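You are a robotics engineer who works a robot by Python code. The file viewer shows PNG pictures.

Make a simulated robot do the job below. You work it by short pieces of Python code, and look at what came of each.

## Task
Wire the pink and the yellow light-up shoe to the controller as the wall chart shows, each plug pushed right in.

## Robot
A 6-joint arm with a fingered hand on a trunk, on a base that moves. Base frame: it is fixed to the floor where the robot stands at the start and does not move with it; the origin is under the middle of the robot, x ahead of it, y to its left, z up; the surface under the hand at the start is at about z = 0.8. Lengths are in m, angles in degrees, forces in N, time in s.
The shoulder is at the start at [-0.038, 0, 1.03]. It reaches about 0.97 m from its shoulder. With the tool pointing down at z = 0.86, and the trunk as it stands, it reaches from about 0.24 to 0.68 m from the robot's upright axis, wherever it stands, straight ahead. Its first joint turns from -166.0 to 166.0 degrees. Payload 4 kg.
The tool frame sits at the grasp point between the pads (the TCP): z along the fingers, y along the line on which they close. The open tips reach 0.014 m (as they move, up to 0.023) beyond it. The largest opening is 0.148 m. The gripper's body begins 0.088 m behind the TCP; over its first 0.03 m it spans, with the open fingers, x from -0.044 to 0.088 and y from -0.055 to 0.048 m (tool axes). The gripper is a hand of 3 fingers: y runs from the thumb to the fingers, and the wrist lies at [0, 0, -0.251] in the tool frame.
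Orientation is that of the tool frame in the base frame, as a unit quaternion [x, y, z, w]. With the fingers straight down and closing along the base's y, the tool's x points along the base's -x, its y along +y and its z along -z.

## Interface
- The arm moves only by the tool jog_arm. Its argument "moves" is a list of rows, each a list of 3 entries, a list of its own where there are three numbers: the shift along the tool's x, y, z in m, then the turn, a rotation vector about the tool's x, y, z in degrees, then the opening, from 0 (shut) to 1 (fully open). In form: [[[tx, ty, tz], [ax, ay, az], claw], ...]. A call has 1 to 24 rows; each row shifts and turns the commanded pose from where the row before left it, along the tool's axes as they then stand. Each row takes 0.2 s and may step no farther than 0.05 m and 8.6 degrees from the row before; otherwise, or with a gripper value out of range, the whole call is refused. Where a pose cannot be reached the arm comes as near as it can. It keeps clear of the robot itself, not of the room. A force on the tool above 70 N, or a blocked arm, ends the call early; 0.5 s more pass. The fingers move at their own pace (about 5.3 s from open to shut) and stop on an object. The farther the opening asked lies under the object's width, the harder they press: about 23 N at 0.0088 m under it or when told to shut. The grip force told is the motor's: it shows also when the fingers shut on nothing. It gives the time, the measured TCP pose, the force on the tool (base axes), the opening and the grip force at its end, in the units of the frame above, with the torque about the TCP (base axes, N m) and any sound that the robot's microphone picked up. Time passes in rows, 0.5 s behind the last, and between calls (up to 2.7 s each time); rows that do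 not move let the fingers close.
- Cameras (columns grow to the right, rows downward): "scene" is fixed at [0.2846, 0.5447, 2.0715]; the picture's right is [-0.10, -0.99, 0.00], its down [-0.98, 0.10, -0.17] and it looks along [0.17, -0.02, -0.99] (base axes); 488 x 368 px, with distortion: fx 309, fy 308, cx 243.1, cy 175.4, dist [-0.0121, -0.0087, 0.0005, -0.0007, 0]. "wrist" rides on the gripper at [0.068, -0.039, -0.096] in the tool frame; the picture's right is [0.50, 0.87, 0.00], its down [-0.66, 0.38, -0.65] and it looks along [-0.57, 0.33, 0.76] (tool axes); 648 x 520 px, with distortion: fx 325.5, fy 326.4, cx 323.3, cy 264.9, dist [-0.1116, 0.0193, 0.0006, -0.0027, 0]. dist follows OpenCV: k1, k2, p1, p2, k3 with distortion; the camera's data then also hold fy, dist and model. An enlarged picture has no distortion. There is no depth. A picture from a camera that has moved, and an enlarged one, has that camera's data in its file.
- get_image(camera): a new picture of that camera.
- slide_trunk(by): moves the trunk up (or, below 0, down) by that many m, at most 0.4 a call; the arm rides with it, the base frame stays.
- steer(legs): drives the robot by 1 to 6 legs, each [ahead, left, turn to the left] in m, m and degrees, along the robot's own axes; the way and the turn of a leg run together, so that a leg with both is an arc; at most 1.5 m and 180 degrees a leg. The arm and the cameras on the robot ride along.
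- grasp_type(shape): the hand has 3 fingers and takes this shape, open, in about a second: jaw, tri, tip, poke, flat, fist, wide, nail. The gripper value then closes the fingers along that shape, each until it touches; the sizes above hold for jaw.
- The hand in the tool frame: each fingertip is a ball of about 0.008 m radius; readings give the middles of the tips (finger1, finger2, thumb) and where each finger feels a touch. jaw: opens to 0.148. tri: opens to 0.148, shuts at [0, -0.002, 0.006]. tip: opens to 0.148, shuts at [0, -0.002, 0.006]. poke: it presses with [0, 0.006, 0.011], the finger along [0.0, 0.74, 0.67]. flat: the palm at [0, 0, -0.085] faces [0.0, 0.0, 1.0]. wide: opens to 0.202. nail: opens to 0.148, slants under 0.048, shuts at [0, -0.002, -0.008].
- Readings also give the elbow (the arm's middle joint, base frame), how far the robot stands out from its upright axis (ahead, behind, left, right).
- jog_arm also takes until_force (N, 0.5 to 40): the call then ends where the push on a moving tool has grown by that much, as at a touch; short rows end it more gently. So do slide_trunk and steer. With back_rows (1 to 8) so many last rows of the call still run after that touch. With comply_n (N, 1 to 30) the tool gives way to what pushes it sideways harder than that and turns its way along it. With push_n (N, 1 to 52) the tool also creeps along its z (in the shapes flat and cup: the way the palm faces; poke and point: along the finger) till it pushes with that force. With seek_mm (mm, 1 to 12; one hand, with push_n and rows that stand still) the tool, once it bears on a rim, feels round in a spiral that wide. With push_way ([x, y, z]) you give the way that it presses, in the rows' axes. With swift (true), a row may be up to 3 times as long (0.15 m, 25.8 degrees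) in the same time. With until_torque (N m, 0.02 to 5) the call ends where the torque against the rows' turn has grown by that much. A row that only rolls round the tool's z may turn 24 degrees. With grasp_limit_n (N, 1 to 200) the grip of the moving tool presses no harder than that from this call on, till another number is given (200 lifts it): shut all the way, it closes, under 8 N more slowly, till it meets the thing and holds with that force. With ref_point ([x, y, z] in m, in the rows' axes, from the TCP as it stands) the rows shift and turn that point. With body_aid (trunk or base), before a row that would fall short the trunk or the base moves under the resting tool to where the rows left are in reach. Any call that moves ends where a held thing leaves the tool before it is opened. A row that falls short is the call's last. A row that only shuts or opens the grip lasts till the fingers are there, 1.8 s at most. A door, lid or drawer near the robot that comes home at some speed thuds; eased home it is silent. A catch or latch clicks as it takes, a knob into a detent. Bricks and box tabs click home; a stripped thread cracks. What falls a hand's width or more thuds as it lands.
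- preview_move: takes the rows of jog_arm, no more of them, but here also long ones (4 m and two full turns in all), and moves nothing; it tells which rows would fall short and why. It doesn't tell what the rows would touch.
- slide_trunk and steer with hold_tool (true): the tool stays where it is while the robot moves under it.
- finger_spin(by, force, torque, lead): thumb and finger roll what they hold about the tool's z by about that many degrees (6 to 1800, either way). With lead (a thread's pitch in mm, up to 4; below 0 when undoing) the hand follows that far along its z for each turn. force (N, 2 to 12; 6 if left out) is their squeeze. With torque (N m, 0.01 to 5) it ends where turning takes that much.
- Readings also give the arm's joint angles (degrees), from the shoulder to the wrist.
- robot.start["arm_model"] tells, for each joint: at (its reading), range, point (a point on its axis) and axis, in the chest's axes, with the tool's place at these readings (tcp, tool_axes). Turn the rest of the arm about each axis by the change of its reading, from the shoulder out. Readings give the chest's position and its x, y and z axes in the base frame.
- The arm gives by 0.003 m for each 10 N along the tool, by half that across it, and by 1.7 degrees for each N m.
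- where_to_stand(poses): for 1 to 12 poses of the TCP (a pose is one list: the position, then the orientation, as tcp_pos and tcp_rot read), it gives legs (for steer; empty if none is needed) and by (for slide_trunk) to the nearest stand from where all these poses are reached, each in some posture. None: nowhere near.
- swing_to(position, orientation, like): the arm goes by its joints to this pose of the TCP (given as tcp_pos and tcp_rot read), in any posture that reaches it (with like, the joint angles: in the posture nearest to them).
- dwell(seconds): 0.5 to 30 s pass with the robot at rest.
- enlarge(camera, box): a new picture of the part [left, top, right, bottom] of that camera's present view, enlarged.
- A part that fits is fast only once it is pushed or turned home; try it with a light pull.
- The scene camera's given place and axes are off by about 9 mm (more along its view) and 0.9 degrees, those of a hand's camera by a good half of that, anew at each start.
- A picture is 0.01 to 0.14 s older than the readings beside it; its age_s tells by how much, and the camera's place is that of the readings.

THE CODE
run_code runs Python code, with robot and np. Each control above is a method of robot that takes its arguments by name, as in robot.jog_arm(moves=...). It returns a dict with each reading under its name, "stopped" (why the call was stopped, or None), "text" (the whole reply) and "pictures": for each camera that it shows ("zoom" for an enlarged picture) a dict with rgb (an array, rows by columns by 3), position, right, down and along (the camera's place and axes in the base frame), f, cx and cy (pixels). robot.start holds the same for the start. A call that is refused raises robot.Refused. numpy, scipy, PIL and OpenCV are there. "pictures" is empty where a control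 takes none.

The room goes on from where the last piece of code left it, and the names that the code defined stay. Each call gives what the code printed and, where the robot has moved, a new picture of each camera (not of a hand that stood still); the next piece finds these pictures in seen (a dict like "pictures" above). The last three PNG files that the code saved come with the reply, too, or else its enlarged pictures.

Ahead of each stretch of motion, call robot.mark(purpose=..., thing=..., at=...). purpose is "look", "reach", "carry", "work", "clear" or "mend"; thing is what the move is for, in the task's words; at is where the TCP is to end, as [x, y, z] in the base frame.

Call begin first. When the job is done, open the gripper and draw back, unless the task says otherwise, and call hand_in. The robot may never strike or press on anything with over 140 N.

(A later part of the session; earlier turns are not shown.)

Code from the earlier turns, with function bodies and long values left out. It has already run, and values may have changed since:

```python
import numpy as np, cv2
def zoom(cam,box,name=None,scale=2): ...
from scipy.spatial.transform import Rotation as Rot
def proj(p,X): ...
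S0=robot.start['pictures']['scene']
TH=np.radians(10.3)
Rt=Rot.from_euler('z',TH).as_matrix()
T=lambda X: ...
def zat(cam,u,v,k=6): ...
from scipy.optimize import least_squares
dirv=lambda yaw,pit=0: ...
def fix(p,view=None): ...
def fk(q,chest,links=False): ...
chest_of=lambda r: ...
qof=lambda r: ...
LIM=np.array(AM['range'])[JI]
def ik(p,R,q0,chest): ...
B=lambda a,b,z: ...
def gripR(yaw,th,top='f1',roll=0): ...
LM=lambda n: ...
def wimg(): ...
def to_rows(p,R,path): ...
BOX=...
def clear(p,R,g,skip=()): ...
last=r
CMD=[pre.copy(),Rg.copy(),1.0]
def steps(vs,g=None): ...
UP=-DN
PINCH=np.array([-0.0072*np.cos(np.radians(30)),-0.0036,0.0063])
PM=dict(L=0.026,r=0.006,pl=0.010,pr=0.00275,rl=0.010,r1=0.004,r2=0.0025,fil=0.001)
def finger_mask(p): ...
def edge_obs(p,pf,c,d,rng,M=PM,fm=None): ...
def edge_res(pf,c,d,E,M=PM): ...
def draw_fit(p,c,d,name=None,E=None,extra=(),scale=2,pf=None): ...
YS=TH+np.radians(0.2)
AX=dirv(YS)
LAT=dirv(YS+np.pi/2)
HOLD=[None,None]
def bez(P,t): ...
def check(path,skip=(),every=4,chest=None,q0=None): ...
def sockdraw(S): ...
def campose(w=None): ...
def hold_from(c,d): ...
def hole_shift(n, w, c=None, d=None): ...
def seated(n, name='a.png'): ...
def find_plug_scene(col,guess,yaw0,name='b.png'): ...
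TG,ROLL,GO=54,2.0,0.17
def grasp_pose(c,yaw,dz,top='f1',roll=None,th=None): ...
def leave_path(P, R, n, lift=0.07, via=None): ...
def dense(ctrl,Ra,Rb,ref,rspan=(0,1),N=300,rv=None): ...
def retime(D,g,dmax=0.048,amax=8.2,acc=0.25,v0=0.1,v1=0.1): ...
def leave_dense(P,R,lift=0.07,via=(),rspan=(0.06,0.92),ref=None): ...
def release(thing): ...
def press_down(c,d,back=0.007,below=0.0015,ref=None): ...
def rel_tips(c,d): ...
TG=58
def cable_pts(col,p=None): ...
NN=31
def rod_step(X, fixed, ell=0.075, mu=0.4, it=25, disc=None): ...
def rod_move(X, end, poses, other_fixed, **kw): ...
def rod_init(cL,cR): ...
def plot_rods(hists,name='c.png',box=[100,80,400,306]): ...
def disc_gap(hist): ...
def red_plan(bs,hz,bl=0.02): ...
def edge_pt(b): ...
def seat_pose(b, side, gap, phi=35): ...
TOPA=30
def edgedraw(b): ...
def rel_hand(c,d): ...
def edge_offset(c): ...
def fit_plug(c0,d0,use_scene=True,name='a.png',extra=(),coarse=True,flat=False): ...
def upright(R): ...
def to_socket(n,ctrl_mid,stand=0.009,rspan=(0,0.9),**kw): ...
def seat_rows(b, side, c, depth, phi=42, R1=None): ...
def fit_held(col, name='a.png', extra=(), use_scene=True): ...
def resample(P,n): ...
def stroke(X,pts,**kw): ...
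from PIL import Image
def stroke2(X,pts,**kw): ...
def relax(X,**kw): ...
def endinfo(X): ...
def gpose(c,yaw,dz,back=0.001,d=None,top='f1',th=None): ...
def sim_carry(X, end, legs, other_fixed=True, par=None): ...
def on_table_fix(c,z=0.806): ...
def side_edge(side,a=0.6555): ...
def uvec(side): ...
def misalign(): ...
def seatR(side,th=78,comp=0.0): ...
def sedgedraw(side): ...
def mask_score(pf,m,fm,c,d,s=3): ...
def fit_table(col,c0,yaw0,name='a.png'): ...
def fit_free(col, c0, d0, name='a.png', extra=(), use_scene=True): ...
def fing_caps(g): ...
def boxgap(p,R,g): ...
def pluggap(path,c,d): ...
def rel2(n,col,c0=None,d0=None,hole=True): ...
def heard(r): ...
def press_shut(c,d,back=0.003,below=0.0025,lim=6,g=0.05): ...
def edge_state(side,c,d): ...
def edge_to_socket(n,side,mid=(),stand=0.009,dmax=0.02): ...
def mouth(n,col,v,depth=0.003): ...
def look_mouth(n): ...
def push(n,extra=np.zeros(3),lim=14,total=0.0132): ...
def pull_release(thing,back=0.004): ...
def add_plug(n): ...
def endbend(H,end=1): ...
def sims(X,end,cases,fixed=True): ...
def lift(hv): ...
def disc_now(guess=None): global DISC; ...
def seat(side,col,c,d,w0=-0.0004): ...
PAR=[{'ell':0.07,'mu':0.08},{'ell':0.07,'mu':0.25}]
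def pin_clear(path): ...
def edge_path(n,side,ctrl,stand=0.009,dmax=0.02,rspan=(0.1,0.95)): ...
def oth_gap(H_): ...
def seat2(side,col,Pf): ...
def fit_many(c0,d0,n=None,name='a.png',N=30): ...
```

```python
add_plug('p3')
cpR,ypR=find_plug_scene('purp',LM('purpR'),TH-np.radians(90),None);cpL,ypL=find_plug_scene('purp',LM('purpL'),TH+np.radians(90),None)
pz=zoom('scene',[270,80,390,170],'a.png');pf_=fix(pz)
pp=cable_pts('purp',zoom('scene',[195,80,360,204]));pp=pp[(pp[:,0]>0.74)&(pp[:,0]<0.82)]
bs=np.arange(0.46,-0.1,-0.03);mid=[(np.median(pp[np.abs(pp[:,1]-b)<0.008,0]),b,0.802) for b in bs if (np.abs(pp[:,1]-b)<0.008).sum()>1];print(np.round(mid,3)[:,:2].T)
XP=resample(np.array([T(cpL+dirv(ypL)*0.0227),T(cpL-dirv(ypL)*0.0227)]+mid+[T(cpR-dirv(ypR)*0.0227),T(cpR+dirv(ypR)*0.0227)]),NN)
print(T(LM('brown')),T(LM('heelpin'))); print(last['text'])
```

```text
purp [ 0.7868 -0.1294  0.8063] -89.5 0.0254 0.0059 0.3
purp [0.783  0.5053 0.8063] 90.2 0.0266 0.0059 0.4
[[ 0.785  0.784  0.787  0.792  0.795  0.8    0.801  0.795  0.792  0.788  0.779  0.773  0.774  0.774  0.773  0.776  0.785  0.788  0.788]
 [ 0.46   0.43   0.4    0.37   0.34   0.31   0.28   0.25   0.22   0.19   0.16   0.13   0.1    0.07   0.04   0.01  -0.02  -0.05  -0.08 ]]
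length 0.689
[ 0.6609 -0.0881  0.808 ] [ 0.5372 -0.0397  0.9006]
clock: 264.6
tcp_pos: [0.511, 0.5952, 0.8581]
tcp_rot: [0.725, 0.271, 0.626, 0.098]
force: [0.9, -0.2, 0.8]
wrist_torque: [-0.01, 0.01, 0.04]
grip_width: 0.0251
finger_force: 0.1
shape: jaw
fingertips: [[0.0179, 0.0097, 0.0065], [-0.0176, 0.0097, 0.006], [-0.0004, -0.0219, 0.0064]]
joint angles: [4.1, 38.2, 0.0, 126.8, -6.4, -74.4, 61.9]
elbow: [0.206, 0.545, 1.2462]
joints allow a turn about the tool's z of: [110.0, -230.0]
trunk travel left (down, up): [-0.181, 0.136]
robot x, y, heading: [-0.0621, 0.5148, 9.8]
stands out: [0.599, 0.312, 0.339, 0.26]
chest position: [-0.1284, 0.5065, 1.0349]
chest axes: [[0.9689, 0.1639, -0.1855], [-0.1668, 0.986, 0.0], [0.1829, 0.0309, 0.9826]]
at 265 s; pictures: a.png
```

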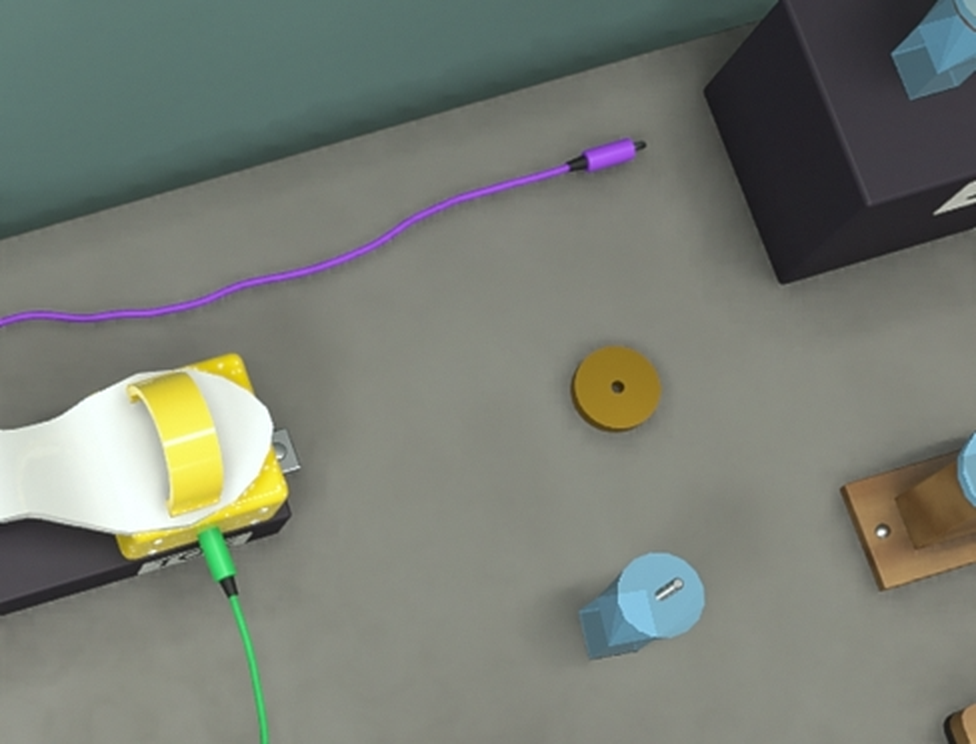

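```python
import inspect
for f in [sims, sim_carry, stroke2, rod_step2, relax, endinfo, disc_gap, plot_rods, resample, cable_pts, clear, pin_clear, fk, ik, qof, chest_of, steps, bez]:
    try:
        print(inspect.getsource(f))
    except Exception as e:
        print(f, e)
print(BOX)
r=robot.get_image(camera='scene')
from PIL import Image
Image.fromarray(r['pictures']['scene']['rgb']).resize((976,736),Image.LANCZOS).save('/tmp/s.png')
```

```text
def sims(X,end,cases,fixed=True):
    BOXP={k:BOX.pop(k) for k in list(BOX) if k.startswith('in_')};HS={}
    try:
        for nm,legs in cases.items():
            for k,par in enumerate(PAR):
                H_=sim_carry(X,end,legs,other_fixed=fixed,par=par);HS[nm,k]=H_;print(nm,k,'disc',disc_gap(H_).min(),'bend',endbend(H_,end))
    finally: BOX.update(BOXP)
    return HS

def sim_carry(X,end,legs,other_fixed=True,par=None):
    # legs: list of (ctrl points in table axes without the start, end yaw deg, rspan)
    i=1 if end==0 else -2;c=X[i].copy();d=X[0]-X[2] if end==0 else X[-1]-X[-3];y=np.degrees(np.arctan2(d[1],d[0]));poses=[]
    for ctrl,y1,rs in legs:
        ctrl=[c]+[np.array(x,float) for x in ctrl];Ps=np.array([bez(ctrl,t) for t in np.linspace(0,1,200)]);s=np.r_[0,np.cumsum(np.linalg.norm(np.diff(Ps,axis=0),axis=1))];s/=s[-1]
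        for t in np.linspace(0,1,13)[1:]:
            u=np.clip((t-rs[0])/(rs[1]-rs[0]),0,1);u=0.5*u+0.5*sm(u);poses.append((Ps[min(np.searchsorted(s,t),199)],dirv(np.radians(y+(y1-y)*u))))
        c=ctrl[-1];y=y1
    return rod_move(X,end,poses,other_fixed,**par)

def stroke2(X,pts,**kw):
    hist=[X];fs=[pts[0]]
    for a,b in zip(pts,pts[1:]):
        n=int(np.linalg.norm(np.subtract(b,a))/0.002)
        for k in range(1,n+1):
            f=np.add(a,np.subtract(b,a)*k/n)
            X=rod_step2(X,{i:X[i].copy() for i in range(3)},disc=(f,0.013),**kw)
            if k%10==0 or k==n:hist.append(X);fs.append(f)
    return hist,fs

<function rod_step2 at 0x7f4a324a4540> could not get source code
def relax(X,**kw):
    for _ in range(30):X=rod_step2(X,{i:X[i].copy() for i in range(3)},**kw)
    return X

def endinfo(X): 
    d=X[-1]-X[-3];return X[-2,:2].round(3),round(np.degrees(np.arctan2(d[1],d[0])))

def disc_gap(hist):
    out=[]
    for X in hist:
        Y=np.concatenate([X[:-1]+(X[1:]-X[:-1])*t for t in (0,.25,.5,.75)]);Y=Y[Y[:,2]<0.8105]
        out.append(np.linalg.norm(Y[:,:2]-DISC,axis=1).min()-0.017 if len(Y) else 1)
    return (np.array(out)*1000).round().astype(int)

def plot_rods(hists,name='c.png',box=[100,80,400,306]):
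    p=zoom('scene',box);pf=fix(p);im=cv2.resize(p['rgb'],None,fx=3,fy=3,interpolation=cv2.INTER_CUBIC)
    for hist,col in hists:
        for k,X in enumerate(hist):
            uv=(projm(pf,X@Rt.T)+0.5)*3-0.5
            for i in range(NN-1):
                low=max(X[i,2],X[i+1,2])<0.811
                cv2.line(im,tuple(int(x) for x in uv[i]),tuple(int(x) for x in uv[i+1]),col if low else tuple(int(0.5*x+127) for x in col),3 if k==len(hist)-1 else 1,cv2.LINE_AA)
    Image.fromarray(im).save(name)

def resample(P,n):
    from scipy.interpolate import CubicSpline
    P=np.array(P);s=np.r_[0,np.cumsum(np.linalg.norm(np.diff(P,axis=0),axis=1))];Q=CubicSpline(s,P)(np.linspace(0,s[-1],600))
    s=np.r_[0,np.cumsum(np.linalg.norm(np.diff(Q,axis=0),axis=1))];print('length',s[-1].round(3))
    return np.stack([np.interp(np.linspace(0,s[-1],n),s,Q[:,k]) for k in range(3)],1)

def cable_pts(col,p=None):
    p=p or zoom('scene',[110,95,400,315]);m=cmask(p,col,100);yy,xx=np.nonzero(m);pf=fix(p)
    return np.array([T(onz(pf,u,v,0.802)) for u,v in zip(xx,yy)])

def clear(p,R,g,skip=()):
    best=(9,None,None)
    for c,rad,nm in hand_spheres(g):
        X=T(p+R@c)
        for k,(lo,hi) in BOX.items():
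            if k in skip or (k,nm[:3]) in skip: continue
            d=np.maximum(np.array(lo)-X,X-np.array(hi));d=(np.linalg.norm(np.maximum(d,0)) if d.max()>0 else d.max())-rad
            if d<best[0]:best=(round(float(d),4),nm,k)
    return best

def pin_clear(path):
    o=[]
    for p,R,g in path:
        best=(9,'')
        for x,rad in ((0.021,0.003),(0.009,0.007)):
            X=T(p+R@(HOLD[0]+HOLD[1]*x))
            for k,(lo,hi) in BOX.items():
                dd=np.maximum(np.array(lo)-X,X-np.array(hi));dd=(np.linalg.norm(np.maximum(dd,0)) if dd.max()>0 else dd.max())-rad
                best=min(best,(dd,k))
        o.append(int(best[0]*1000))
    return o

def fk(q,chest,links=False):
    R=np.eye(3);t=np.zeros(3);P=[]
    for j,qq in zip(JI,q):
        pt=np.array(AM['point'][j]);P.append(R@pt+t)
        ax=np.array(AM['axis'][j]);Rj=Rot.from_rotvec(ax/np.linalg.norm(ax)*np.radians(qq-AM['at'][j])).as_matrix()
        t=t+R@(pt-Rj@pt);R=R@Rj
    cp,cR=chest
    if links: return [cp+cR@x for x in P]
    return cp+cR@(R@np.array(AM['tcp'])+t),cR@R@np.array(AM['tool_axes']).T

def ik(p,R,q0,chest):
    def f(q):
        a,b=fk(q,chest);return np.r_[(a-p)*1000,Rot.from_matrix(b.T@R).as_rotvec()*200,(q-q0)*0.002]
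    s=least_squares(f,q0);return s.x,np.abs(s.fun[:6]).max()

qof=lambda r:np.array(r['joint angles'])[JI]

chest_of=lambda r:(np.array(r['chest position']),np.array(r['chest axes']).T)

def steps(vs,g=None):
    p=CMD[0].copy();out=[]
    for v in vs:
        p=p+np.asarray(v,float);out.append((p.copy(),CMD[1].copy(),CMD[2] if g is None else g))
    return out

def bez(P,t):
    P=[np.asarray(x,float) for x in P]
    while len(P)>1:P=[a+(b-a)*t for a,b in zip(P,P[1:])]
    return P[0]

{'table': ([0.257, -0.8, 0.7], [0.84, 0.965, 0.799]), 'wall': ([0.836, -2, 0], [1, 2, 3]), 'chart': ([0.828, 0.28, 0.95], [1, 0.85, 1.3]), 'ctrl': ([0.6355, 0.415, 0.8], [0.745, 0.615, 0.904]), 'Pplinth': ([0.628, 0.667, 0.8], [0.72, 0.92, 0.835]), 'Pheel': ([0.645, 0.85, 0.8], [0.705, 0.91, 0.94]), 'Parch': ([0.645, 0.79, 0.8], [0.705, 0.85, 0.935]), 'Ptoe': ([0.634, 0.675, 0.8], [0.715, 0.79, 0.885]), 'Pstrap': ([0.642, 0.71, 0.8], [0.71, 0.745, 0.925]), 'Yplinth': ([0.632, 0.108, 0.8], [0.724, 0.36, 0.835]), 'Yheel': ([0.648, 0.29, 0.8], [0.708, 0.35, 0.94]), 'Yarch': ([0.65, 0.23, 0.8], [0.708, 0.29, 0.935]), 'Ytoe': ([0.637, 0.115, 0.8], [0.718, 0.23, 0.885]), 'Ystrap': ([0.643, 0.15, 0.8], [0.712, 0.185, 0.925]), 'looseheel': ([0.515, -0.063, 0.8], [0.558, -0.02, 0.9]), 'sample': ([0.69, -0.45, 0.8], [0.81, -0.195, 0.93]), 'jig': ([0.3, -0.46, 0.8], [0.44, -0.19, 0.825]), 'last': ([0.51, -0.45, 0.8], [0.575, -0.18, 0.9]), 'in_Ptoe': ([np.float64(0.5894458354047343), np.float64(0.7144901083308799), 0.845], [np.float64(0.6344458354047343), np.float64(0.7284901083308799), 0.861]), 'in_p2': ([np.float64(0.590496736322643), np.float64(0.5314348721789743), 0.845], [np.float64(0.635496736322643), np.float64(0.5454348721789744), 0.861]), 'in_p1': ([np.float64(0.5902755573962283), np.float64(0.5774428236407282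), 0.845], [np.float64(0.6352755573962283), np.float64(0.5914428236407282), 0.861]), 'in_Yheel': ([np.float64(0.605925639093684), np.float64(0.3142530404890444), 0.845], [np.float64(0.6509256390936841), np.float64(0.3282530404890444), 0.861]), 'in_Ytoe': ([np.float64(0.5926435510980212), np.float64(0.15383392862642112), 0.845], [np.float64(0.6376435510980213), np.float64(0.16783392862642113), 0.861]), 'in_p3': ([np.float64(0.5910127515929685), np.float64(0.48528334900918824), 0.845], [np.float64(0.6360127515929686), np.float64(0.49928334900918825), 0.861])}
at 265 s; pictures: s.png
```

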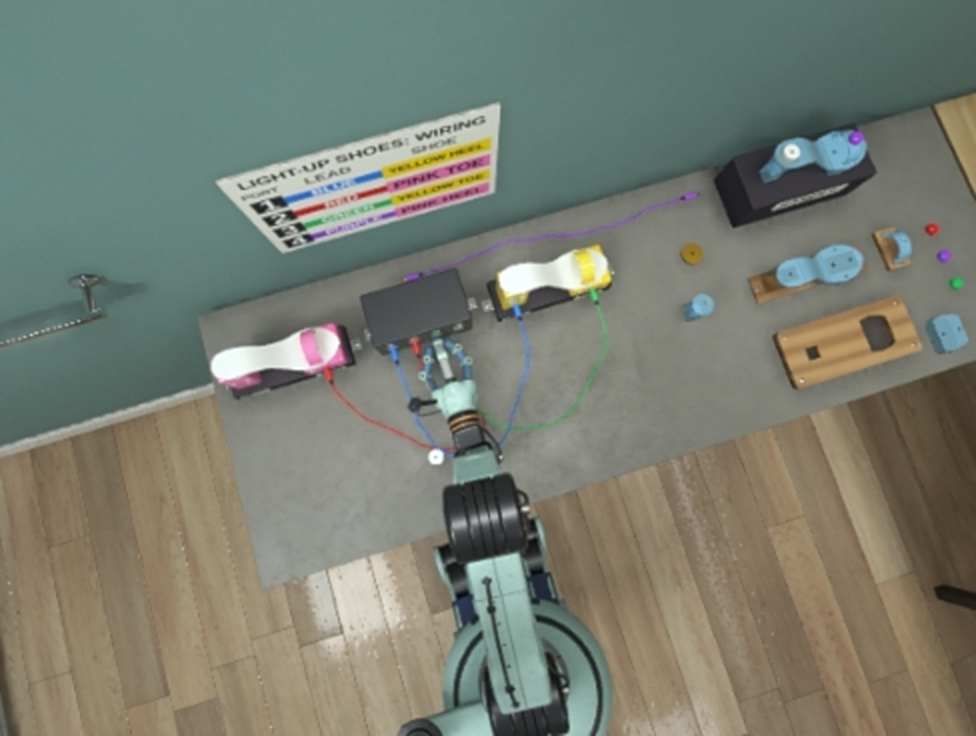

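```python
print('TG',TG,'ROLL',ROLL,'TOPA',TOPA,'PINCH',PINCH,'GO',GO,'NN',NN,'PAR',PAR,'HOLD',HOLD, 'LIM',LIM)
print(XP.round(3))
print(last['text'])
zoom('scene',[180,70,380,190],'z.png')
```

```text
TG 58 ROLL 2.0 TOPA 30 PINCH [-0.0062 -0.0036  0.0063] GO 0.17 NN 31 PAR [{'ell': 0.07, 'mu': 0.08}, {'ell': 0.07, 'mu': 0.25}] HOLD [array([-0.0013,  0.0023,  0.0068]), array([0.1586, 0.1113, 0.981 ])] LIM [[-164.  164.]
 [ -84.  118.]
 [   2.  147.]
 [-164.  164.]
 [-115.  115.]
 [-172.  172.]]
(X, fixed, ell=0.075, mu=0.4, it=25, disc=None)
[[ 0.783  0.528  0.806]
 [ 0.781  0.506  0.81 ]
 [ 0.783  0.483  0.806]
 [ 0.785  0.461  0.802]
 [ 0.784  0.438  0.802]
 [ 0.785  0.415  0.802]
 [ 0.788  0.392  0.802]
 [ 0.792  0.37   0.802]
 [ 0.794  0.347  0.802]
 [ 0.798  0.324  0.802]
 [ 0.801  0.301  0.802]
 [ 0.801  0.278  0.802]
 [ 0.796  0.256  0.802]
 [ 0.793  0.233  0.802]
 [ 0.791  0.21   0.802]
 [ 0.787  0.188  0.802]
 [ 0.781  0.166  0.802]
 [ 0.775  0.143  0.802]
 [ 0.773  0.121  0.802]
 [ 0.774  0.098  0.802]
 [ 0.774  0.075  0.802]
 [ 0.773  0.052  0.802]
 [ 0.773  0.029  0.802]
 [ 0.777  0.006  0.802]
 [ 0.784 -0.016  0.802]
 [ 0.787 -0.038  0.802]
 [ 0.788 -0.061  0.802]
 [ 0.788 -0.084  0.802]
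 [ 0.787 -0.107  0.806]
 [ 0.786 -0.129  0.809]
 [ 0.787 -0.152  0.806]]
clock: 264.6
tcp_pos: [0.511, 0.5952, 0.8581]
tcp_rot: [0.725, 0.271, 0.626, 0.098]
force: [0.9, -0.2, 0.8]
wrist_torque: [-0.01, 0.01, 0.04]
grip_width: 0.0251
finger_force: 0.1
shape: jaw
fingertips: [[0.0179, 0.0097, 0.0065], [-0.0176, 0.0097, 0.006], [-0.0004, -0.0219, 0.0064]]
joint angles: [4.1, 38.2, 0.0, 126.8, -6.4, -74.4, 61.9]
elbow: [0.206, 0.545, 1.2462]
joints allow a turn about the tool's z of: [110.0, -230.0]
trunk travel left (down, up): [-0.181, 0.136]
robot x, y, heading: [-0.0621, 0.5148, 9.8]
stands out: [0.599, 0.312, 0.339, 0.26]
chest position: [-0.1284, 0.5065, 1.0349]
chest axes: [[0.9689, 0.1639, -0.1855], [-0.1668, 0.986, 0.0], [0.1829, 0.0309, 0.9826]]
at 265 s; pictures: z.png
```

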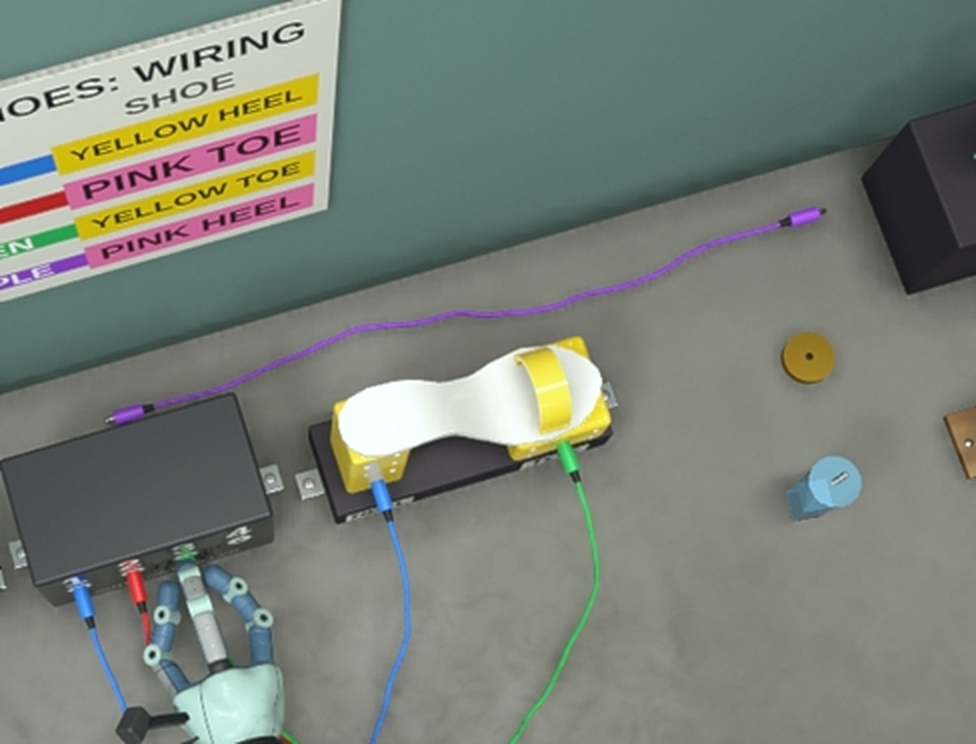

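```python
def stroke3(X,pts,**kw):
    hist=[X];fs=[pts[0]]
    for a,b in zip(pts,pts[1:]):
        n=int(np.linalg.norm(np.subtract(b,a))/0.002)
        for k in range(1,n+1):
            f=np.add(a,np.subtract(b,a)*k/n)
            X=rod_step2(X,{},disc=(f,0.009),**kw)
            if k%10==0 or k==n:hist.append(X);fs.append(f)
    return hist,fs
import time
t0=time.time()
for par in PAR:
  for b0,b1 in ((-0.05,-0.03),(-0.02,0.0),(0.0,0.03),(0.03,0.04)):
    X=XP.copy()
    for _ in range(5): X=rod_step2(X,{},**par)
    H_,fs=stroke3(X,[(0.80,b0),(0.66,b1)],**par)
    print(par['mu'],b0,b1,[(round(f[0],2),)+tuple(map(str,endinfo(x))) for f,x in zip(fs,H_)][2:],'far end',H_[-1][1,:2].round(3))
print(time.time()-t0)
def chest_for(a,b,h=None):
    x,y,h0=last['robot x, y, heading'];cp,cR=chest_of(last);h=h0 if h is None else h
    Rz=Rot.from_euler('z',h-h0,degrees=True).as_matrix();return B(a,b,0)+Rz@(cp-np.array([x,y,0])),Rz@cR
print(T(fk(qof(last),chest_of(last),links=True)[1]))
for (a,b,y) in ((0.78,-0.125,-70),(0.775,-0.12,-65),(0.77,-0.115,-60),(0.765,-0.11,-55),(0.76,-0.10,-50),(0.75,-0.09,-45),(0.74,-0.08,-40)):
    P,R=gpose(B(a,b,0.806),TH+np.radians(y),0.0,back=0.002);p=P-R@PINCH
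    print(a,b,y,clear(p,R,GO,skip=('table',)),'wrist',T(p+R@[0,0,-0.251]))
```

```text
0.08 -0.05 -0.03 [(np.float64(0.76), '[ 0.771 -0.124]', '-73'), (np.float64(0.74), '[ 0.746 -0.122]', '-76'), (np.float64(0.72), '[ 0.72  -0.118]', '-80'), (np.float64(0.7), '[ 0.693 -0.113]', '-86'), (np.float64(0.68), '[ 0.665 -0.106]', '-92'), (np.float64(0.66), '[ 0.637 -0.096]', '-100')] far end [0.782 0.504]
0.08 -0.02 0.0 [(np.float64(0.76), '[ 0.781 -0.123]', '-70'), (np.float64(0.74), '[ 0.769 -0.117]', '-65'), (np.float64(0.72), '[ 0.751 -0.113]', '-63'), (np.float64(0.7), '[ 0.72  -0.112]', '-68'), (np.float64(0.68), '[ 0.687 -0.111]', '-75'), (np.float64(0.66), '[ 0.643 -0.102]', '-88')] far end [0.783 0.501]
0.08 0.0 0.03 [(np.float64(0.76), '[ 0.784 -0.123]', '-72'), (np.float64(0.74), '[ 0.777 -0.116]', '-65'), (np.float64(0.72), '[ 0.765 -0.109]', '-60'), (np.float64(0.7), '[ 0.746 -0.105]', '-57'), (np.float64(0.68), '[ 0.702 -0.105]', '-66'), (np.float64(0.66), '[ 0.649 -0.097]', '-81'), (np.float64(0.66), '[ 0.643 -0.096]', '-83')] far end [0.783 0.499]
0.08 0.03 0.04 [(np.float64(0.76), '[ 0.785 -0.123]', '-74'), (np.float64(0.74), '[ 0.78  -0.116]', '-66'), (np.float64(0.72), '[ 0.772 -0.109]', '-59'), (np.float64(0.7), '[ 0.749 -0.102]', '-55'), (np.float64(0.68), '[ 0.698 -0.102]', '-66'), (np.float64(0.66), '[ 0.641 -0.093]', '-82')] far end [0.783 0.499]
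0.25 -0.05 -0.03 [(np.float64(0.76), '[ 0.78  -0.121]', '-65'), (np.float64(0.74), '[ 0.766 -0.114]', '-58'), (np.float64(0.72), '[ 0.746 -0.108]', '-56'), (np.float64(0.7), '[ 0.722 -0.103]', '-58'), (np.float64(0.68), '[ 0.696 -0.098]', '-63'), (np.float64(0.66), '[ 0.667 -0.094]', '-70')] far end [0.782 0.503]
0.25 -0.02 0.0 [(np.float64(0.76), '[ 0.784 -0.121]', '-69'), (np.float64(0.74), '[ 0.776 -0.112]', '-59'), (np.float64(0.72), '[ 0.764 -0.104]', '-52'), (np.float64(0.7), '[ 0.748 -0.095]', '-48'), (np.float64(0.68), '[ 0.724 -0.088]', '-46'), (np.float64(0.66), '[ 0.692 -0.083]', '-52')] far end [0.782 0.501]
0.25 0.0 0.03 [(np.float64(0.76), '[ 0.785 -0.122]', '-72'), (np.float64(0.74), '[ 0.78  -0.113]', '-63'), (np.float64(0.72), '[ 0.772 -0.104]', '-56'), (np.float64(0.7), '[ 0.76  -0.093]', '-49'), (np.float64(0.68), '[ 0.745 -0.085]', '-44'), (np.float64(0.66), '[ 0.717 -0.075]', '-42'), (np.float64(0.66), '[ 0.714 -0.074]', '-42')] far end [0.783 0.498]
0.25 0.03 0.04 [(np.float64(0.76), '[ 0.786 -0.122]', '-75'), (np.float64(0.74), '[ 0.783 -0.114]', '-66'), (np.float64(0.72), '[ 0.776 -0.104]', '-58'), (np.float64(0.7), '[ 0.766 -0.094]', '-49'), (np.float64(0.68), '[ 0.745 -0.081]', '-43'), (np.float64(0.66), '[ 0.719 -0.07 ]', '-42')] far end [0.782 0.498]
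10.824204444885254
[-0.0063  0.5209  1.0293]
0.78 -0.125 -70 (-0.0057, 'cam', 'wall') wrist [0.7013 0.0766 0.9507]
0.775 -0.12 -65 (0.0071, 'cam', 'wall') wrist [0.679  0.074  0.9507]
0.77 -0.115 -60 (0.0117, 'wrist', 'Ytoe') wrist [0.6575 0.0699 0.9507]
0.765 -0.11 -55 (0.0149, 'wrist', 'Ytoe') wrist [0.6368 0.0644 0.9507]
0.76 -0.1 -50 (0.0184, 'wrist', 'Ytoe') wrist [0.6171 0.0626 0.9507]
0.75 -0.09 -45 (0.0284, 'wrist', 'Ytoe') wrist [0.5935 0.0595 0.9507]
0.74 -0.08 -40 (0.0237, 'wrist', 'looseheel') wrist [0.571  0.0553 0.9507]
at 265 s; pictures: none, as the robot has not moved
```

```python
for par in PAR+[dict(ell=0.07,mu=0.5)]:
  for b0,b1,a1 in ((-0.02,-0.005,0.72),(-0.02,-0.005,0.70),(0.0,0.015,0.72),(0.0,0.015,0.70),(0.0,0.015,0.69),(0.02,0.025,0.70)):
    X=XP.copy()
    for _ in range(5): X=rod_step2(X,{},**par)
    H_,fs=stroke3(X,[(0.80,b0),(a1,b1)],**par);X=H_[-1];e0=endinfo(X)
    for _ in range(40): X=rod_step2(X,{},**par)
    print(par['mu'],b0,b1,a1,e0,'->',endinfo(X),'min a %.3f'%X[:,0].min())
for base in ((0.07,0.35),(0.09,0.32),(0.11,0.30)):
  ch=chest_for(*base);print(base)
  for (a,b,y,th) in ((0.778,-0.02,-45,45),(0.778,-0.02,-45,40),(0.778,-0.02,-35,45),(0.778,-0.02,-55,40),(0.69,-0.01,-45,45),(0.69,-0.01,-55,45),(0.69,-0.01,-55,40),(0.765,-0.108,-58,58),(0.75,-0.1,-65,58)):
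    P,R=gpose(B(a,b,0.806),TH+np.radians(y),0.001,back=0.0,th=th);p=P-R@PINCH
    q,e=ik(p,R,np.array([-20,60,50,-40,-20,90.]),ch)
    print(' ',a,b,y,th,clear(p,R,0.3,skip=('table',)),q.round(0),round(e,1))
```

```text
0.08 -0.02 -0.005 0.72 (array([ 0.753, -0.111]), -62) -> (array([ 0.749, -0.118]), -74) min a 0.722
0.08 -0.02 -0.005 0.7 (array([ 0.721, -0.112]), -67) -> (array([ 0.715, -0.121]), -85) min a 0.709
0.08 0.0 0.015 0.72 (array([ 0.765, -0.11 ]), -59) -> (array([ 0.762, -0.117]), -68) min a 0.721
0.08 0.0 0.015 0.7 (array([ 0.741, -0.107]), -58) -> (array([ 0.735, -0.122]), -77) min a 0.713
0.08 0.0 0.015 0.69 (array([ 0.718, -0.108]), -63) -> (array([ 0.71 , -0.122]), -84) min a 0.704
0.08 0.02 0.025 0.7 (array([ 0.745, -0.104]), -56) -> (array([ 0.739, -0.12 ]), -75) min a 0.714
0.25 -0.02 -0.005 0.72 (array([ 0.765, -0.103]), -53) -> (array([ 0.765, -0.106]), -56) min a 0.715
0.25 -0.02 -0.005 0.7 (array([ 0.748, -0.095]), -48) -> (array([ 0.748, -0.099]), -51) min a 0.695
0.25 0.0 0.015 0.72 (array([ 0.772, -0.103]), -55) -> (array([ 0.771, -0.105]), -55) min a 0.715
0.25 0.0 0.015 0.7 (array([ 0.757, -0.093]), -47) -> (array([ 0.757, -0.096]), -46) min a 0.696
0.25 0.0 0.015 0.69 (array([ 0.745, -0.087]), -45) -> (array([ 0.745, -0.091]), -44) min a 0.686
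0.25 0.02 0.025 0.7 (array([ 0.759, -0.091]), -48) -> (array([ 0.759, -0.094]), -46) min a 0.697
0.5 -0.02 -0.005 0.72 (array([ 0.769, -0.1  ]), -50) -> (array([ 0.769, -0.102]), -50) min a 0.715
0.5 -0.02 -0.005 0.7 (array([ 0.753, -0.09 ]), -43) -> (array([ 0.753, -0.092]), -44) min a 0.694
0.5 0.0 0.015 0.72 (array([ 0.773, -0.101]), -54) -> (array([ 0.774, -0.102]), -52) min a 0.715
0.5 0.0 0.015 0.7 (array([ 0.76 , -0.089]), -46) -> (array([ 0.76, -0.09]), -44) min a 0.694
0.5 0.0 0.015 0.69 (array([ 0.751, -0.082]), -43) -> (array([ 0.751, -0.083]), -40) min a 0.685
0.5 0.02 0.025 0.7 (array([ 0.763, -0.087]), -48) -> (array([ 0.763, -0.088]), -45) min a 0.696
(0.07, 0.35)
  0.778 -0.02 -45 45 (0.0188, 'wrist', 'Ystrap') [ 22.  55.  58. 140. -18. -61.] 0.0
  0.778 -0.02 -45 40 (0.0123, 'cam', 'wall') [ 22.  57.  52. -22.  25. 101.] 0.0
  0.778 -0.02 -35 45 (0.029, 'tip0', 'wall') [ 24.  54.  61. -14.  11.  86.] 0.0
  0.778 -0.02 -55 40 (0.0002, 'cam', 'wall') [ 20.  60.  45. -31.  34. 117.] 0.0
  0.69 -0.01 -45 45 (0.0233, 'body', 'Ytoe') [ 24.  43.  85.  86. -10.  -7.] 0.0
  0.69 -0.01 -55 45 (0.0116, 'body', 'Ytoe') [ 21.  44.  82. 103. -19. -15.] 0.0
  0.69 -0.01 -55 40 (0.0223, 'body', 'Ytoe') [  22.   45.   78.  308.   20. -220.] 0.0
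  0.765 -0.108 -58 58 (0.0118, 'wrist', 'Ytoe') [ 24.  62.  52. 100. -25. -16.] 0.0
  0.75 -0.1 -65 58 (-0.0043, 'wrist', 'Ystrap') [ 22.  61.  53. 102. -32. -14.] 0.0
(0.09, 0.32)
  0.778 -0.02 -45 45 (0.0188, 'wrist', 'Ystrap') [ 20.  50.  69. 124. -16. -43.] 0.0
  0.778 -0.02 -45 40 (0.0123, 'cam', 'wall') [ 21.  51.  64. -32.  21. 113.] 0.0
  0.778 -0.02 -35 45 (0.029, 'tip0', 'wall') [ 23.  49.  72. -38.   7. 111.] 0.0
  0.778 -0.02 -55 40 (0.0002, 'cam', 'wall') [ 19.  53.  59. -39.  29. 128.] 0.0
  0.69 -0.01 -45 45 (0.0233, 'body', 'Ytoe') [ 22.  39.  93.  68. -12.  13.] 0.0
  0.69 -0.01 -55 45 (0.0116, 'body', 'Ytoe') [ 19.  41.  89.  92. -20.  -2.] 0.0
  0.69 -0.01 -55 40 (0.0223, 'body', 'Ytoe') [ 20.  41.  86. 116. -19. -26.] 0.0
  0.765 -0.108 -58 58 (0.0118, 'wrist', 'Ytoe') [ 22.  56.  64.  87. -26.  -1.] 0.0
  0.75 -0.1 -65 58 (-0.0043, 'wrist', 'Ystrap') [ 20.  56.  64.  93. -33.  -2.] 0.0
(0.11, 0.3)
  0.778 -0.02 -45 45 (0.0188, 'wrist', 'Ystrap') [ 19.  46.  77. 109. -15. -27.] 0.0
  0.778 -0.02 -45 40 (0.0123, 'cam', 'wall') [ 20.  47.  72. -42.  17. 123.] 0.0
  0.778 -0.02 -35 45 (0.029, 'tip0', 'wall') [ 22.  45.  80. -78.   5. 151.] 0.0
  0.778 -0.02 -55 40 (0.0002, 'cam', 'wall') [ 17.  49.  68. -47.  26. 137.] 0.0
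  0.69 -0.01 -45 45 (0.0233, 'body', 'Ytoe') [ 21.  37.  99.  58. -15.  24.] 0.0
  0.69 -0.01 -55 45 (0.0116, 'body', 'Ytoe') [ 18.  38.  96.  84. -21.   7.] 0.0
  0.69 -0.01 -55 40 (0.0223, 'body', 'Ytoe') [ 19.  38.  93. 106. -18. -15.] 0.0
  0.765 -0.108 -58 58 (0.0118, 'wrist', 'Ytoe') [ 21.  52.  73.  78. -28.  10.] 0.0
  0.75 -0.1 -65 58 (-0.0043, 'wrist', 'Ystrap') [ 19.  52.  73.  87. -34.   7.] 0.0
at 265 s; pictures: none, as the robot has not moved
```

```python
def HR(y,th,roll=ROLL): return gripR(TH+np.radians(y),th,roll=roll)
etop=dirv(np.radians(TOPA));ph=np.radians(35)
HN=[PINCH+etop*0.002, np.array([0,0,1.])*np.cos(ph)+etop*np.sin(ph)]
def plug_poses(D,H,n=40):
    ix=np.linspace(0,len(D)-1,n+1).round().astype(int)[1:]
    return [((D[i][0]+D[i][1]@H[0])@Rt,(D[i][1]@H[1])@Rt) for i in ix]
print(np.allclose(B(0.3,0.2,1)@Rt,[0.3,0.2,1]))
B1=(0.09,0.27);B2=(-0.08,0.49)
SIMA={}
for k,par in enumerate(PAR):
    X=XP.copy()
    for _ in range(5): X=rod_step2(X,{},**par)
    H_,fs=stroke3(X,[(0.80,0.0),(0.70,0.018)],**par);X=H_[-1]
    for _ in range(40): X=rod_step2(X,{},**par)
    (a,b),y=endinfo(X)
    D=dense([B(a,b,0.806),B(a,b,1.0),B(0.80,-0.04,1.3),B(0.79,0.0,1.52),B(0.52,0.015,1.52)],HR(y,55),HR(-65,90),HN[0],rspan=(0.05,0.6))
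    t0=time.time();H_=rod_move(X,1,plug_poses(D,HN,30),False,**par);SIMA[k]=H_
    print(k,time.time()-t0)
    for X in H_[6::2]: print('  held',X[-2].round(3),'free',X[1].round(3),'tip z %.3f'%X[0,2])
    Q=check(retime(D,0.05,dmax=0.035),chest=chest_for(*B1),q0=np.array([19,52,73,87,-34,7.]),skip=('table',));print(Q[::4].round(0))
def p7(p,R): return [float(x) for x in np.r_[p,Rot.from_matrix(R).as_quat()]]
P,R=gpose(B(0.78,-0.12,0.806),TH+np.radians(-20),0.01)
w=robot.where_to_stand(poses=[p7(P-R@PINCH,R),p7(B(0.78,0.0,1.5),HR(-65,90))]);print(w['text'])
```

```text
True
0 4.306612968444824
  held [ 0.748 -0.105  0.981] free [0.779 0.449 0.806] tip z 0.806
  held [ 0.753 -0.095  1.045] free [0.774 0.41  0.806] tip z 0.806
  held [ 0.758 -0.083  1.109] free [0.769 0.366 0.806] tip z 0.806
  held [ 0.761 -0.071  1.173] free [0.765 0.319 0.806] tip z 0.806
  held [ 0.762 -0.058  1.235] free [0.762 0.268 0.806] tip z 0.806
  held [ 0.758 -0.046  1.29 ] free [0.759 0.227 0.806] tip z 0.806
  held [ 0.749 -0.034  1.345] free [0.754 0.173 0.806] tip z 0.806
  held [ 0.734 -0.023  1.394] free [0.745 0.132 0.814] tip z 0.806
  held [ 0.711 -0.012  1.436] free [0.726 0.088 0.825] tip z 0.806
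  held [ 0.68  -0.003  1.471] free [0.666 0.028 0.848] tip z 0.825
  held [0.638 0.004 1.498] free [0.625 0.036 0.874] tip z 0.852
  held [0.585 0.01  1.514] free [0.572 0.042 0.891] tip z 0.868
  held [0.52  0.015 1.52 ] free [0.506 0.047 0.896] tip z 0.874
rows 30 step 0.034 3.2 ikerr 0.0 margin [145.  61.  46.  53.  54. 126.] min|J5| 34 max dq 21 end [  5. -11.  77.  99. -61. -44.] clear (0.0114, 'wrist', 'Ystrap') at row 0
[[ 19.  52.  73.  87. -34.   7.]
 [ 16.  51.  62. 111. -46. -12.]
 [ 14.  41.  65. 105. -50. -13.]
 [ 11.  33.  65.  95. -54. -13.]
 [  9.  27.  61.  89. -56. -19.]
 [  6.  22.  50.  96. -58. -36.]
 [  5.   9.  54. 100. -61. -46.]
 [  5.  -9.  74.  99. -61. -44.]]
1 3.4915611743927
  held [ 0.766 -0.086  0.981] free [0.783 0.475 0.806] tip z 0.806
  held [ 0.769 -0.078  1.045] free [0.781 0.445 0.806] tip z 0.806
  held [ 0.771 -0.069  1.109] free [0.778 0.409 0.806] tip z 0.806
  held [ 0.772 -0.059  1.173] free [0.774 0.365 0.806] tip z 0.806
  held [ 0.77  -0.049  1.235] free [0.772 0.325 0.806] tip z 0.806
  held [ 0.764 -0.04   1.29 ] free [0.769 0.279 0.806] tip z 0.806
  held [ 0.753 -0.029  1.345] free [0.762 0.215 0.807] tip z 0.806
  held [ 0.737 -0.02   1.394] free [0.754 0.175 0.816] tip z 0.806
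  held [ 0.713 -0.011  1.436] free [0.733 0.111 0.826] tip z 0.806
  held [ 0.68  -0.003  1.471] free [0.667 0.029 0.848] tip z 0.825
  held [0.639 0.004 1.498] free [0.625 0.036 0.874] tip z 0.852
  held [0.586 0.01  1.514] free [0.572 0.042 0.891] tip z 0.868
  held [0.52  0.015 1.52 ] free [0.506 0.047 0.896] tip z 0.874
rows 29 step 0.035 3.7 ikerr 0.0 margin [142.  66.  45.  64.  54. 126.] min|J5| 17 max dq 29 end [  5. -11.  77.  99. -61. -44.] clear (0.0318, 'cam', 'wall') at row 13
[[ 19.  52.  73.  87. -34.   7.]
 [ 21.  43.  80.  72. -17.   8.]
 [ 17.  33.  80.  85. -28.  -5.]
 [ 12.  28.  72.  87. -44. -11.]
 [  8.  27.  60.  89. -56. -21.]
 [  6.  21.  48.  97. -59. -40.]
 [  4.   5.  59. 100. -61. -46.]
 [  5. -11.  76.  99. -61. -44.]]
legs: None
by: None
at 265 s; pictures: scene, wrist
```

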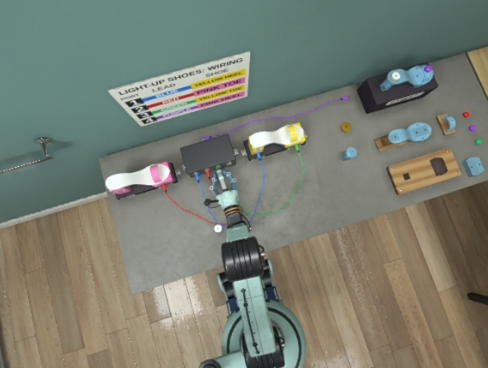

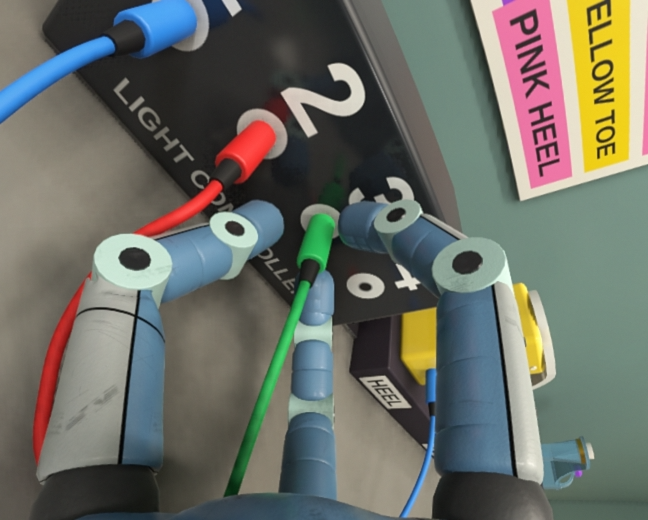

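```python
def wts(ps):
    w=robot.where_to_stand(poses=[p7(*x) for x in ps]);lg=w.get('legs')
    if lg is None: return None
    x,y,h=last['robot x, y, heading']
    for f,l,t in lg:
        hh=np.radians(h+t/2*0);x+=f*np.cos(hh)-l*np.sin(hh);y+=f*np.sin(hh)+l*np.cos(hh);h+=t
    return lg,w.get('by'),T([x,y,0])[:2],round(h,1)
def tp(a,b,z,y,th): R=HR(y,th);return B(a,b,z)-R@PINCH,R
PS=dict(hook=tp(0.778,-0.02,0.81,-48,47),pick=tp(0.75,-0.11,0.807,-60,55),h1=tp(0.758,-0.046,1.29,-65,90),h2=tp(0.734,-0.023,1.394,-65,90),h3=tp(0.68,0,1.47,-65,90),h4=tp(0.52,0.015,1.52,-65,90),far=tp(0.78,0,1.5,-65,90))
for k,v in PS.items(): print(k,wts([v]))
print('all',wts([v for k,v in PS.items() if k!='far']))
```

```text
hook ([[0.15, -0.15, 0.0]], 0.0, array([0.1796, 0.3663]), 9.8)
pick ([[0.15, -0.15, 0.0]], -0.1, array([0.1796, 0.3663]), 9.8)
h1 ([[0.15, -0.225, 0.0]], 0.0, array([0.179 , 0.2913]), 9.8)
h2 ([[0.075, -0.225, 0.0]], 0.1, array([0.104, 0.292]), 9.8)
h3 ([[0.075, -0.225, 0.0]], 0.1, array([0.104, 0.292]), 9.8)
h4 ([[0.075, 0.0, 0.0]], 0.1, array([0.1059, 0.517 ]), 9.8)
far None
all ([[0.15, -0.225, 0.0]], 0.0, array([0.179 , 0.2913]), 9.8)
at 265 s; pictures: scene, wrist
```

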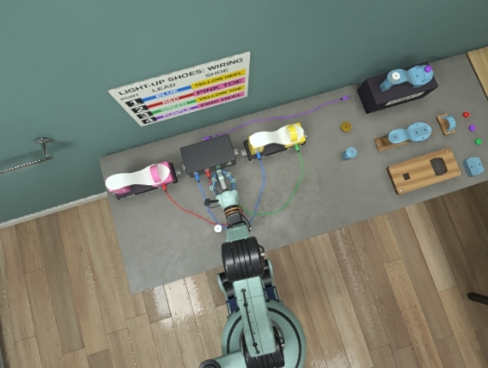

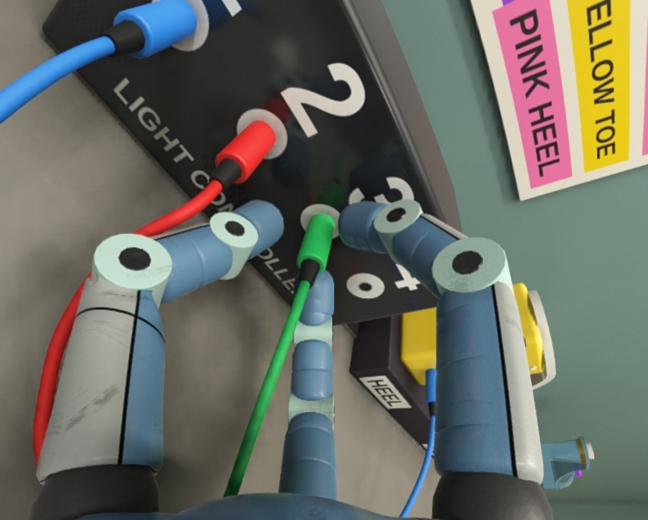

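```python
def prev(path,base=None):
    x,y,h=last['robot x, y, heading'];sh=np.zeros(3) if base is None else np.array([x,y,0])-B(*base,0)
    w=robot.preview_move(moves=to_rows(CMD[0],CMD[1],[(p+sh,R,0.17) for p,R,*_ in path]));return w['text']
B1=(0.11,0.27)
print(prev([tp(0.66,0.2,1.03,-30,60)]+[PS[k] for k in ('hook','pick','h1','h2','h3','h4')],B1))
def sim_path(X,end,D,H,par,n=30,fixed=False):
    BOXP={k:BOX.pop(k) for k in list(BOX) if k.startswith('in_')}
    try: return rod_move(X,end,plug_poses(D,H,n),fixed,**par)
    finally: BOX.update(BOXP)
side=1;Rb=seatR(side,76,0);c1=side_edge(side,0.649)+uvec(side)*0.017
HS=[HN[0],np.array([0,0,1.])*np.cos(np.radians(13))+etop*np.sin(np.radians(13))]
def layplan(ctrl,start=(0.33,0.235,1.52),rspan=(0.25,0.92),show=True):
    D=dense([B(*start)]+[B(*x) for x in ctrl]+[c1+uvec(side)*0.012+UP*0.006-AX*0.07,c1],HR(-65,90),Rb,HN[0],rspan=rspan);out=[]
    for k,par in enumerate(PAR):
        X=SIMA[k][-1].copy();X+=np.array(start)-X[-2]
        H1=sim_path(X,1,D,HN,par,30)
        u=uvec(side);c2=LM('Pheel')-AX*0.013
        D2=dense([c1,c1+u*0.028,B(0.55,0.70,0.94),B(0.56,0.87,0.87),c2],Rb,HR(0,77,0),HS[0],rspan=(0.1,0.95))
        H2=sim_path(H1[-1],1,D2,HS,par,10)
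        fe=lambda X:endinfo(X[::-1])
        print(k,'seat',fe(H1[-1]),'heel',fe(H2[-1]),'min a %.3f'%min(X[:,0].min() for X in H1+H2),'disc',disc_gap(H1).clip(max=99)[-12:],disc_gap(H2));out.append((H1,H2))
    Q=check(retime(D,0.05,dmax=0.035,amax=6.8),chest=chest_for(*B2),q0=np.array([5,-11,77,99,-61,-44.]));print(Q[::5].round(0))
    if show: plot_rods([(out[0][0][10::4],(255,0,255)),(out[0][1][-1:],(255,255,0)),(out[1][0][-1:],(0,255,255)),(out[1][1][-1:],(255,128,0))])
    return D,out
D,out=layplan([(0.34,0.235,1.38),(0.33,0.55,1.36),(0.36,0.85,1.2),(0.46,0.76,0.98)])
```

```text
every row is in reach
fingertips at the last pose, as now bent (base frame): [[0.387, 0.336, 1.548], [0.373, 0.325, 1.516], [0.403, 0.347, 1.517]]
0 seat (array([0.323, 0.343]), -68) heel (array([0.318, 0.383]), -106) min a 0.279 disc [45 45 53 84 94 97 95 83 72 62 52 42] [42 42 49 61 71 76 75 61 36 19  9]
1 seat (array([0.321, 0.33 ]), -94) heel (array([0.326, 0.368]), -106) min a 0.316 disc [41 41 41 42 43 45 47 51 55 57 55 50] [50 49 49 50 52 52 53 52 27  7 -4]
rows 32 step 0.035 5.0 ikerr 0.0 margin [113.  67.  35.  65.  15. 128.] min|J5| 52 max dq 6 end [-20.  42.  93.  37. -52.  -7.] clear (0.0119, 'tip2', 'ctrl') at row 31
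[[  5. -11.  77.  99. -61. -44.]
 [ -7. -17.  96.  89. -71. -28.]
 [-33.  -8. 103.  85. -97. -16.]
 [-48.   3. 108.  84. -99. -13.]
 [-49.  16. 111.  77. -87. -14.]
 [-36.  28. 111.  55. -68. -10.]
 [-21.  41.  96.  37. -53.  -7.]]
at 265 s; pictures: scene, wrist, c.png
```

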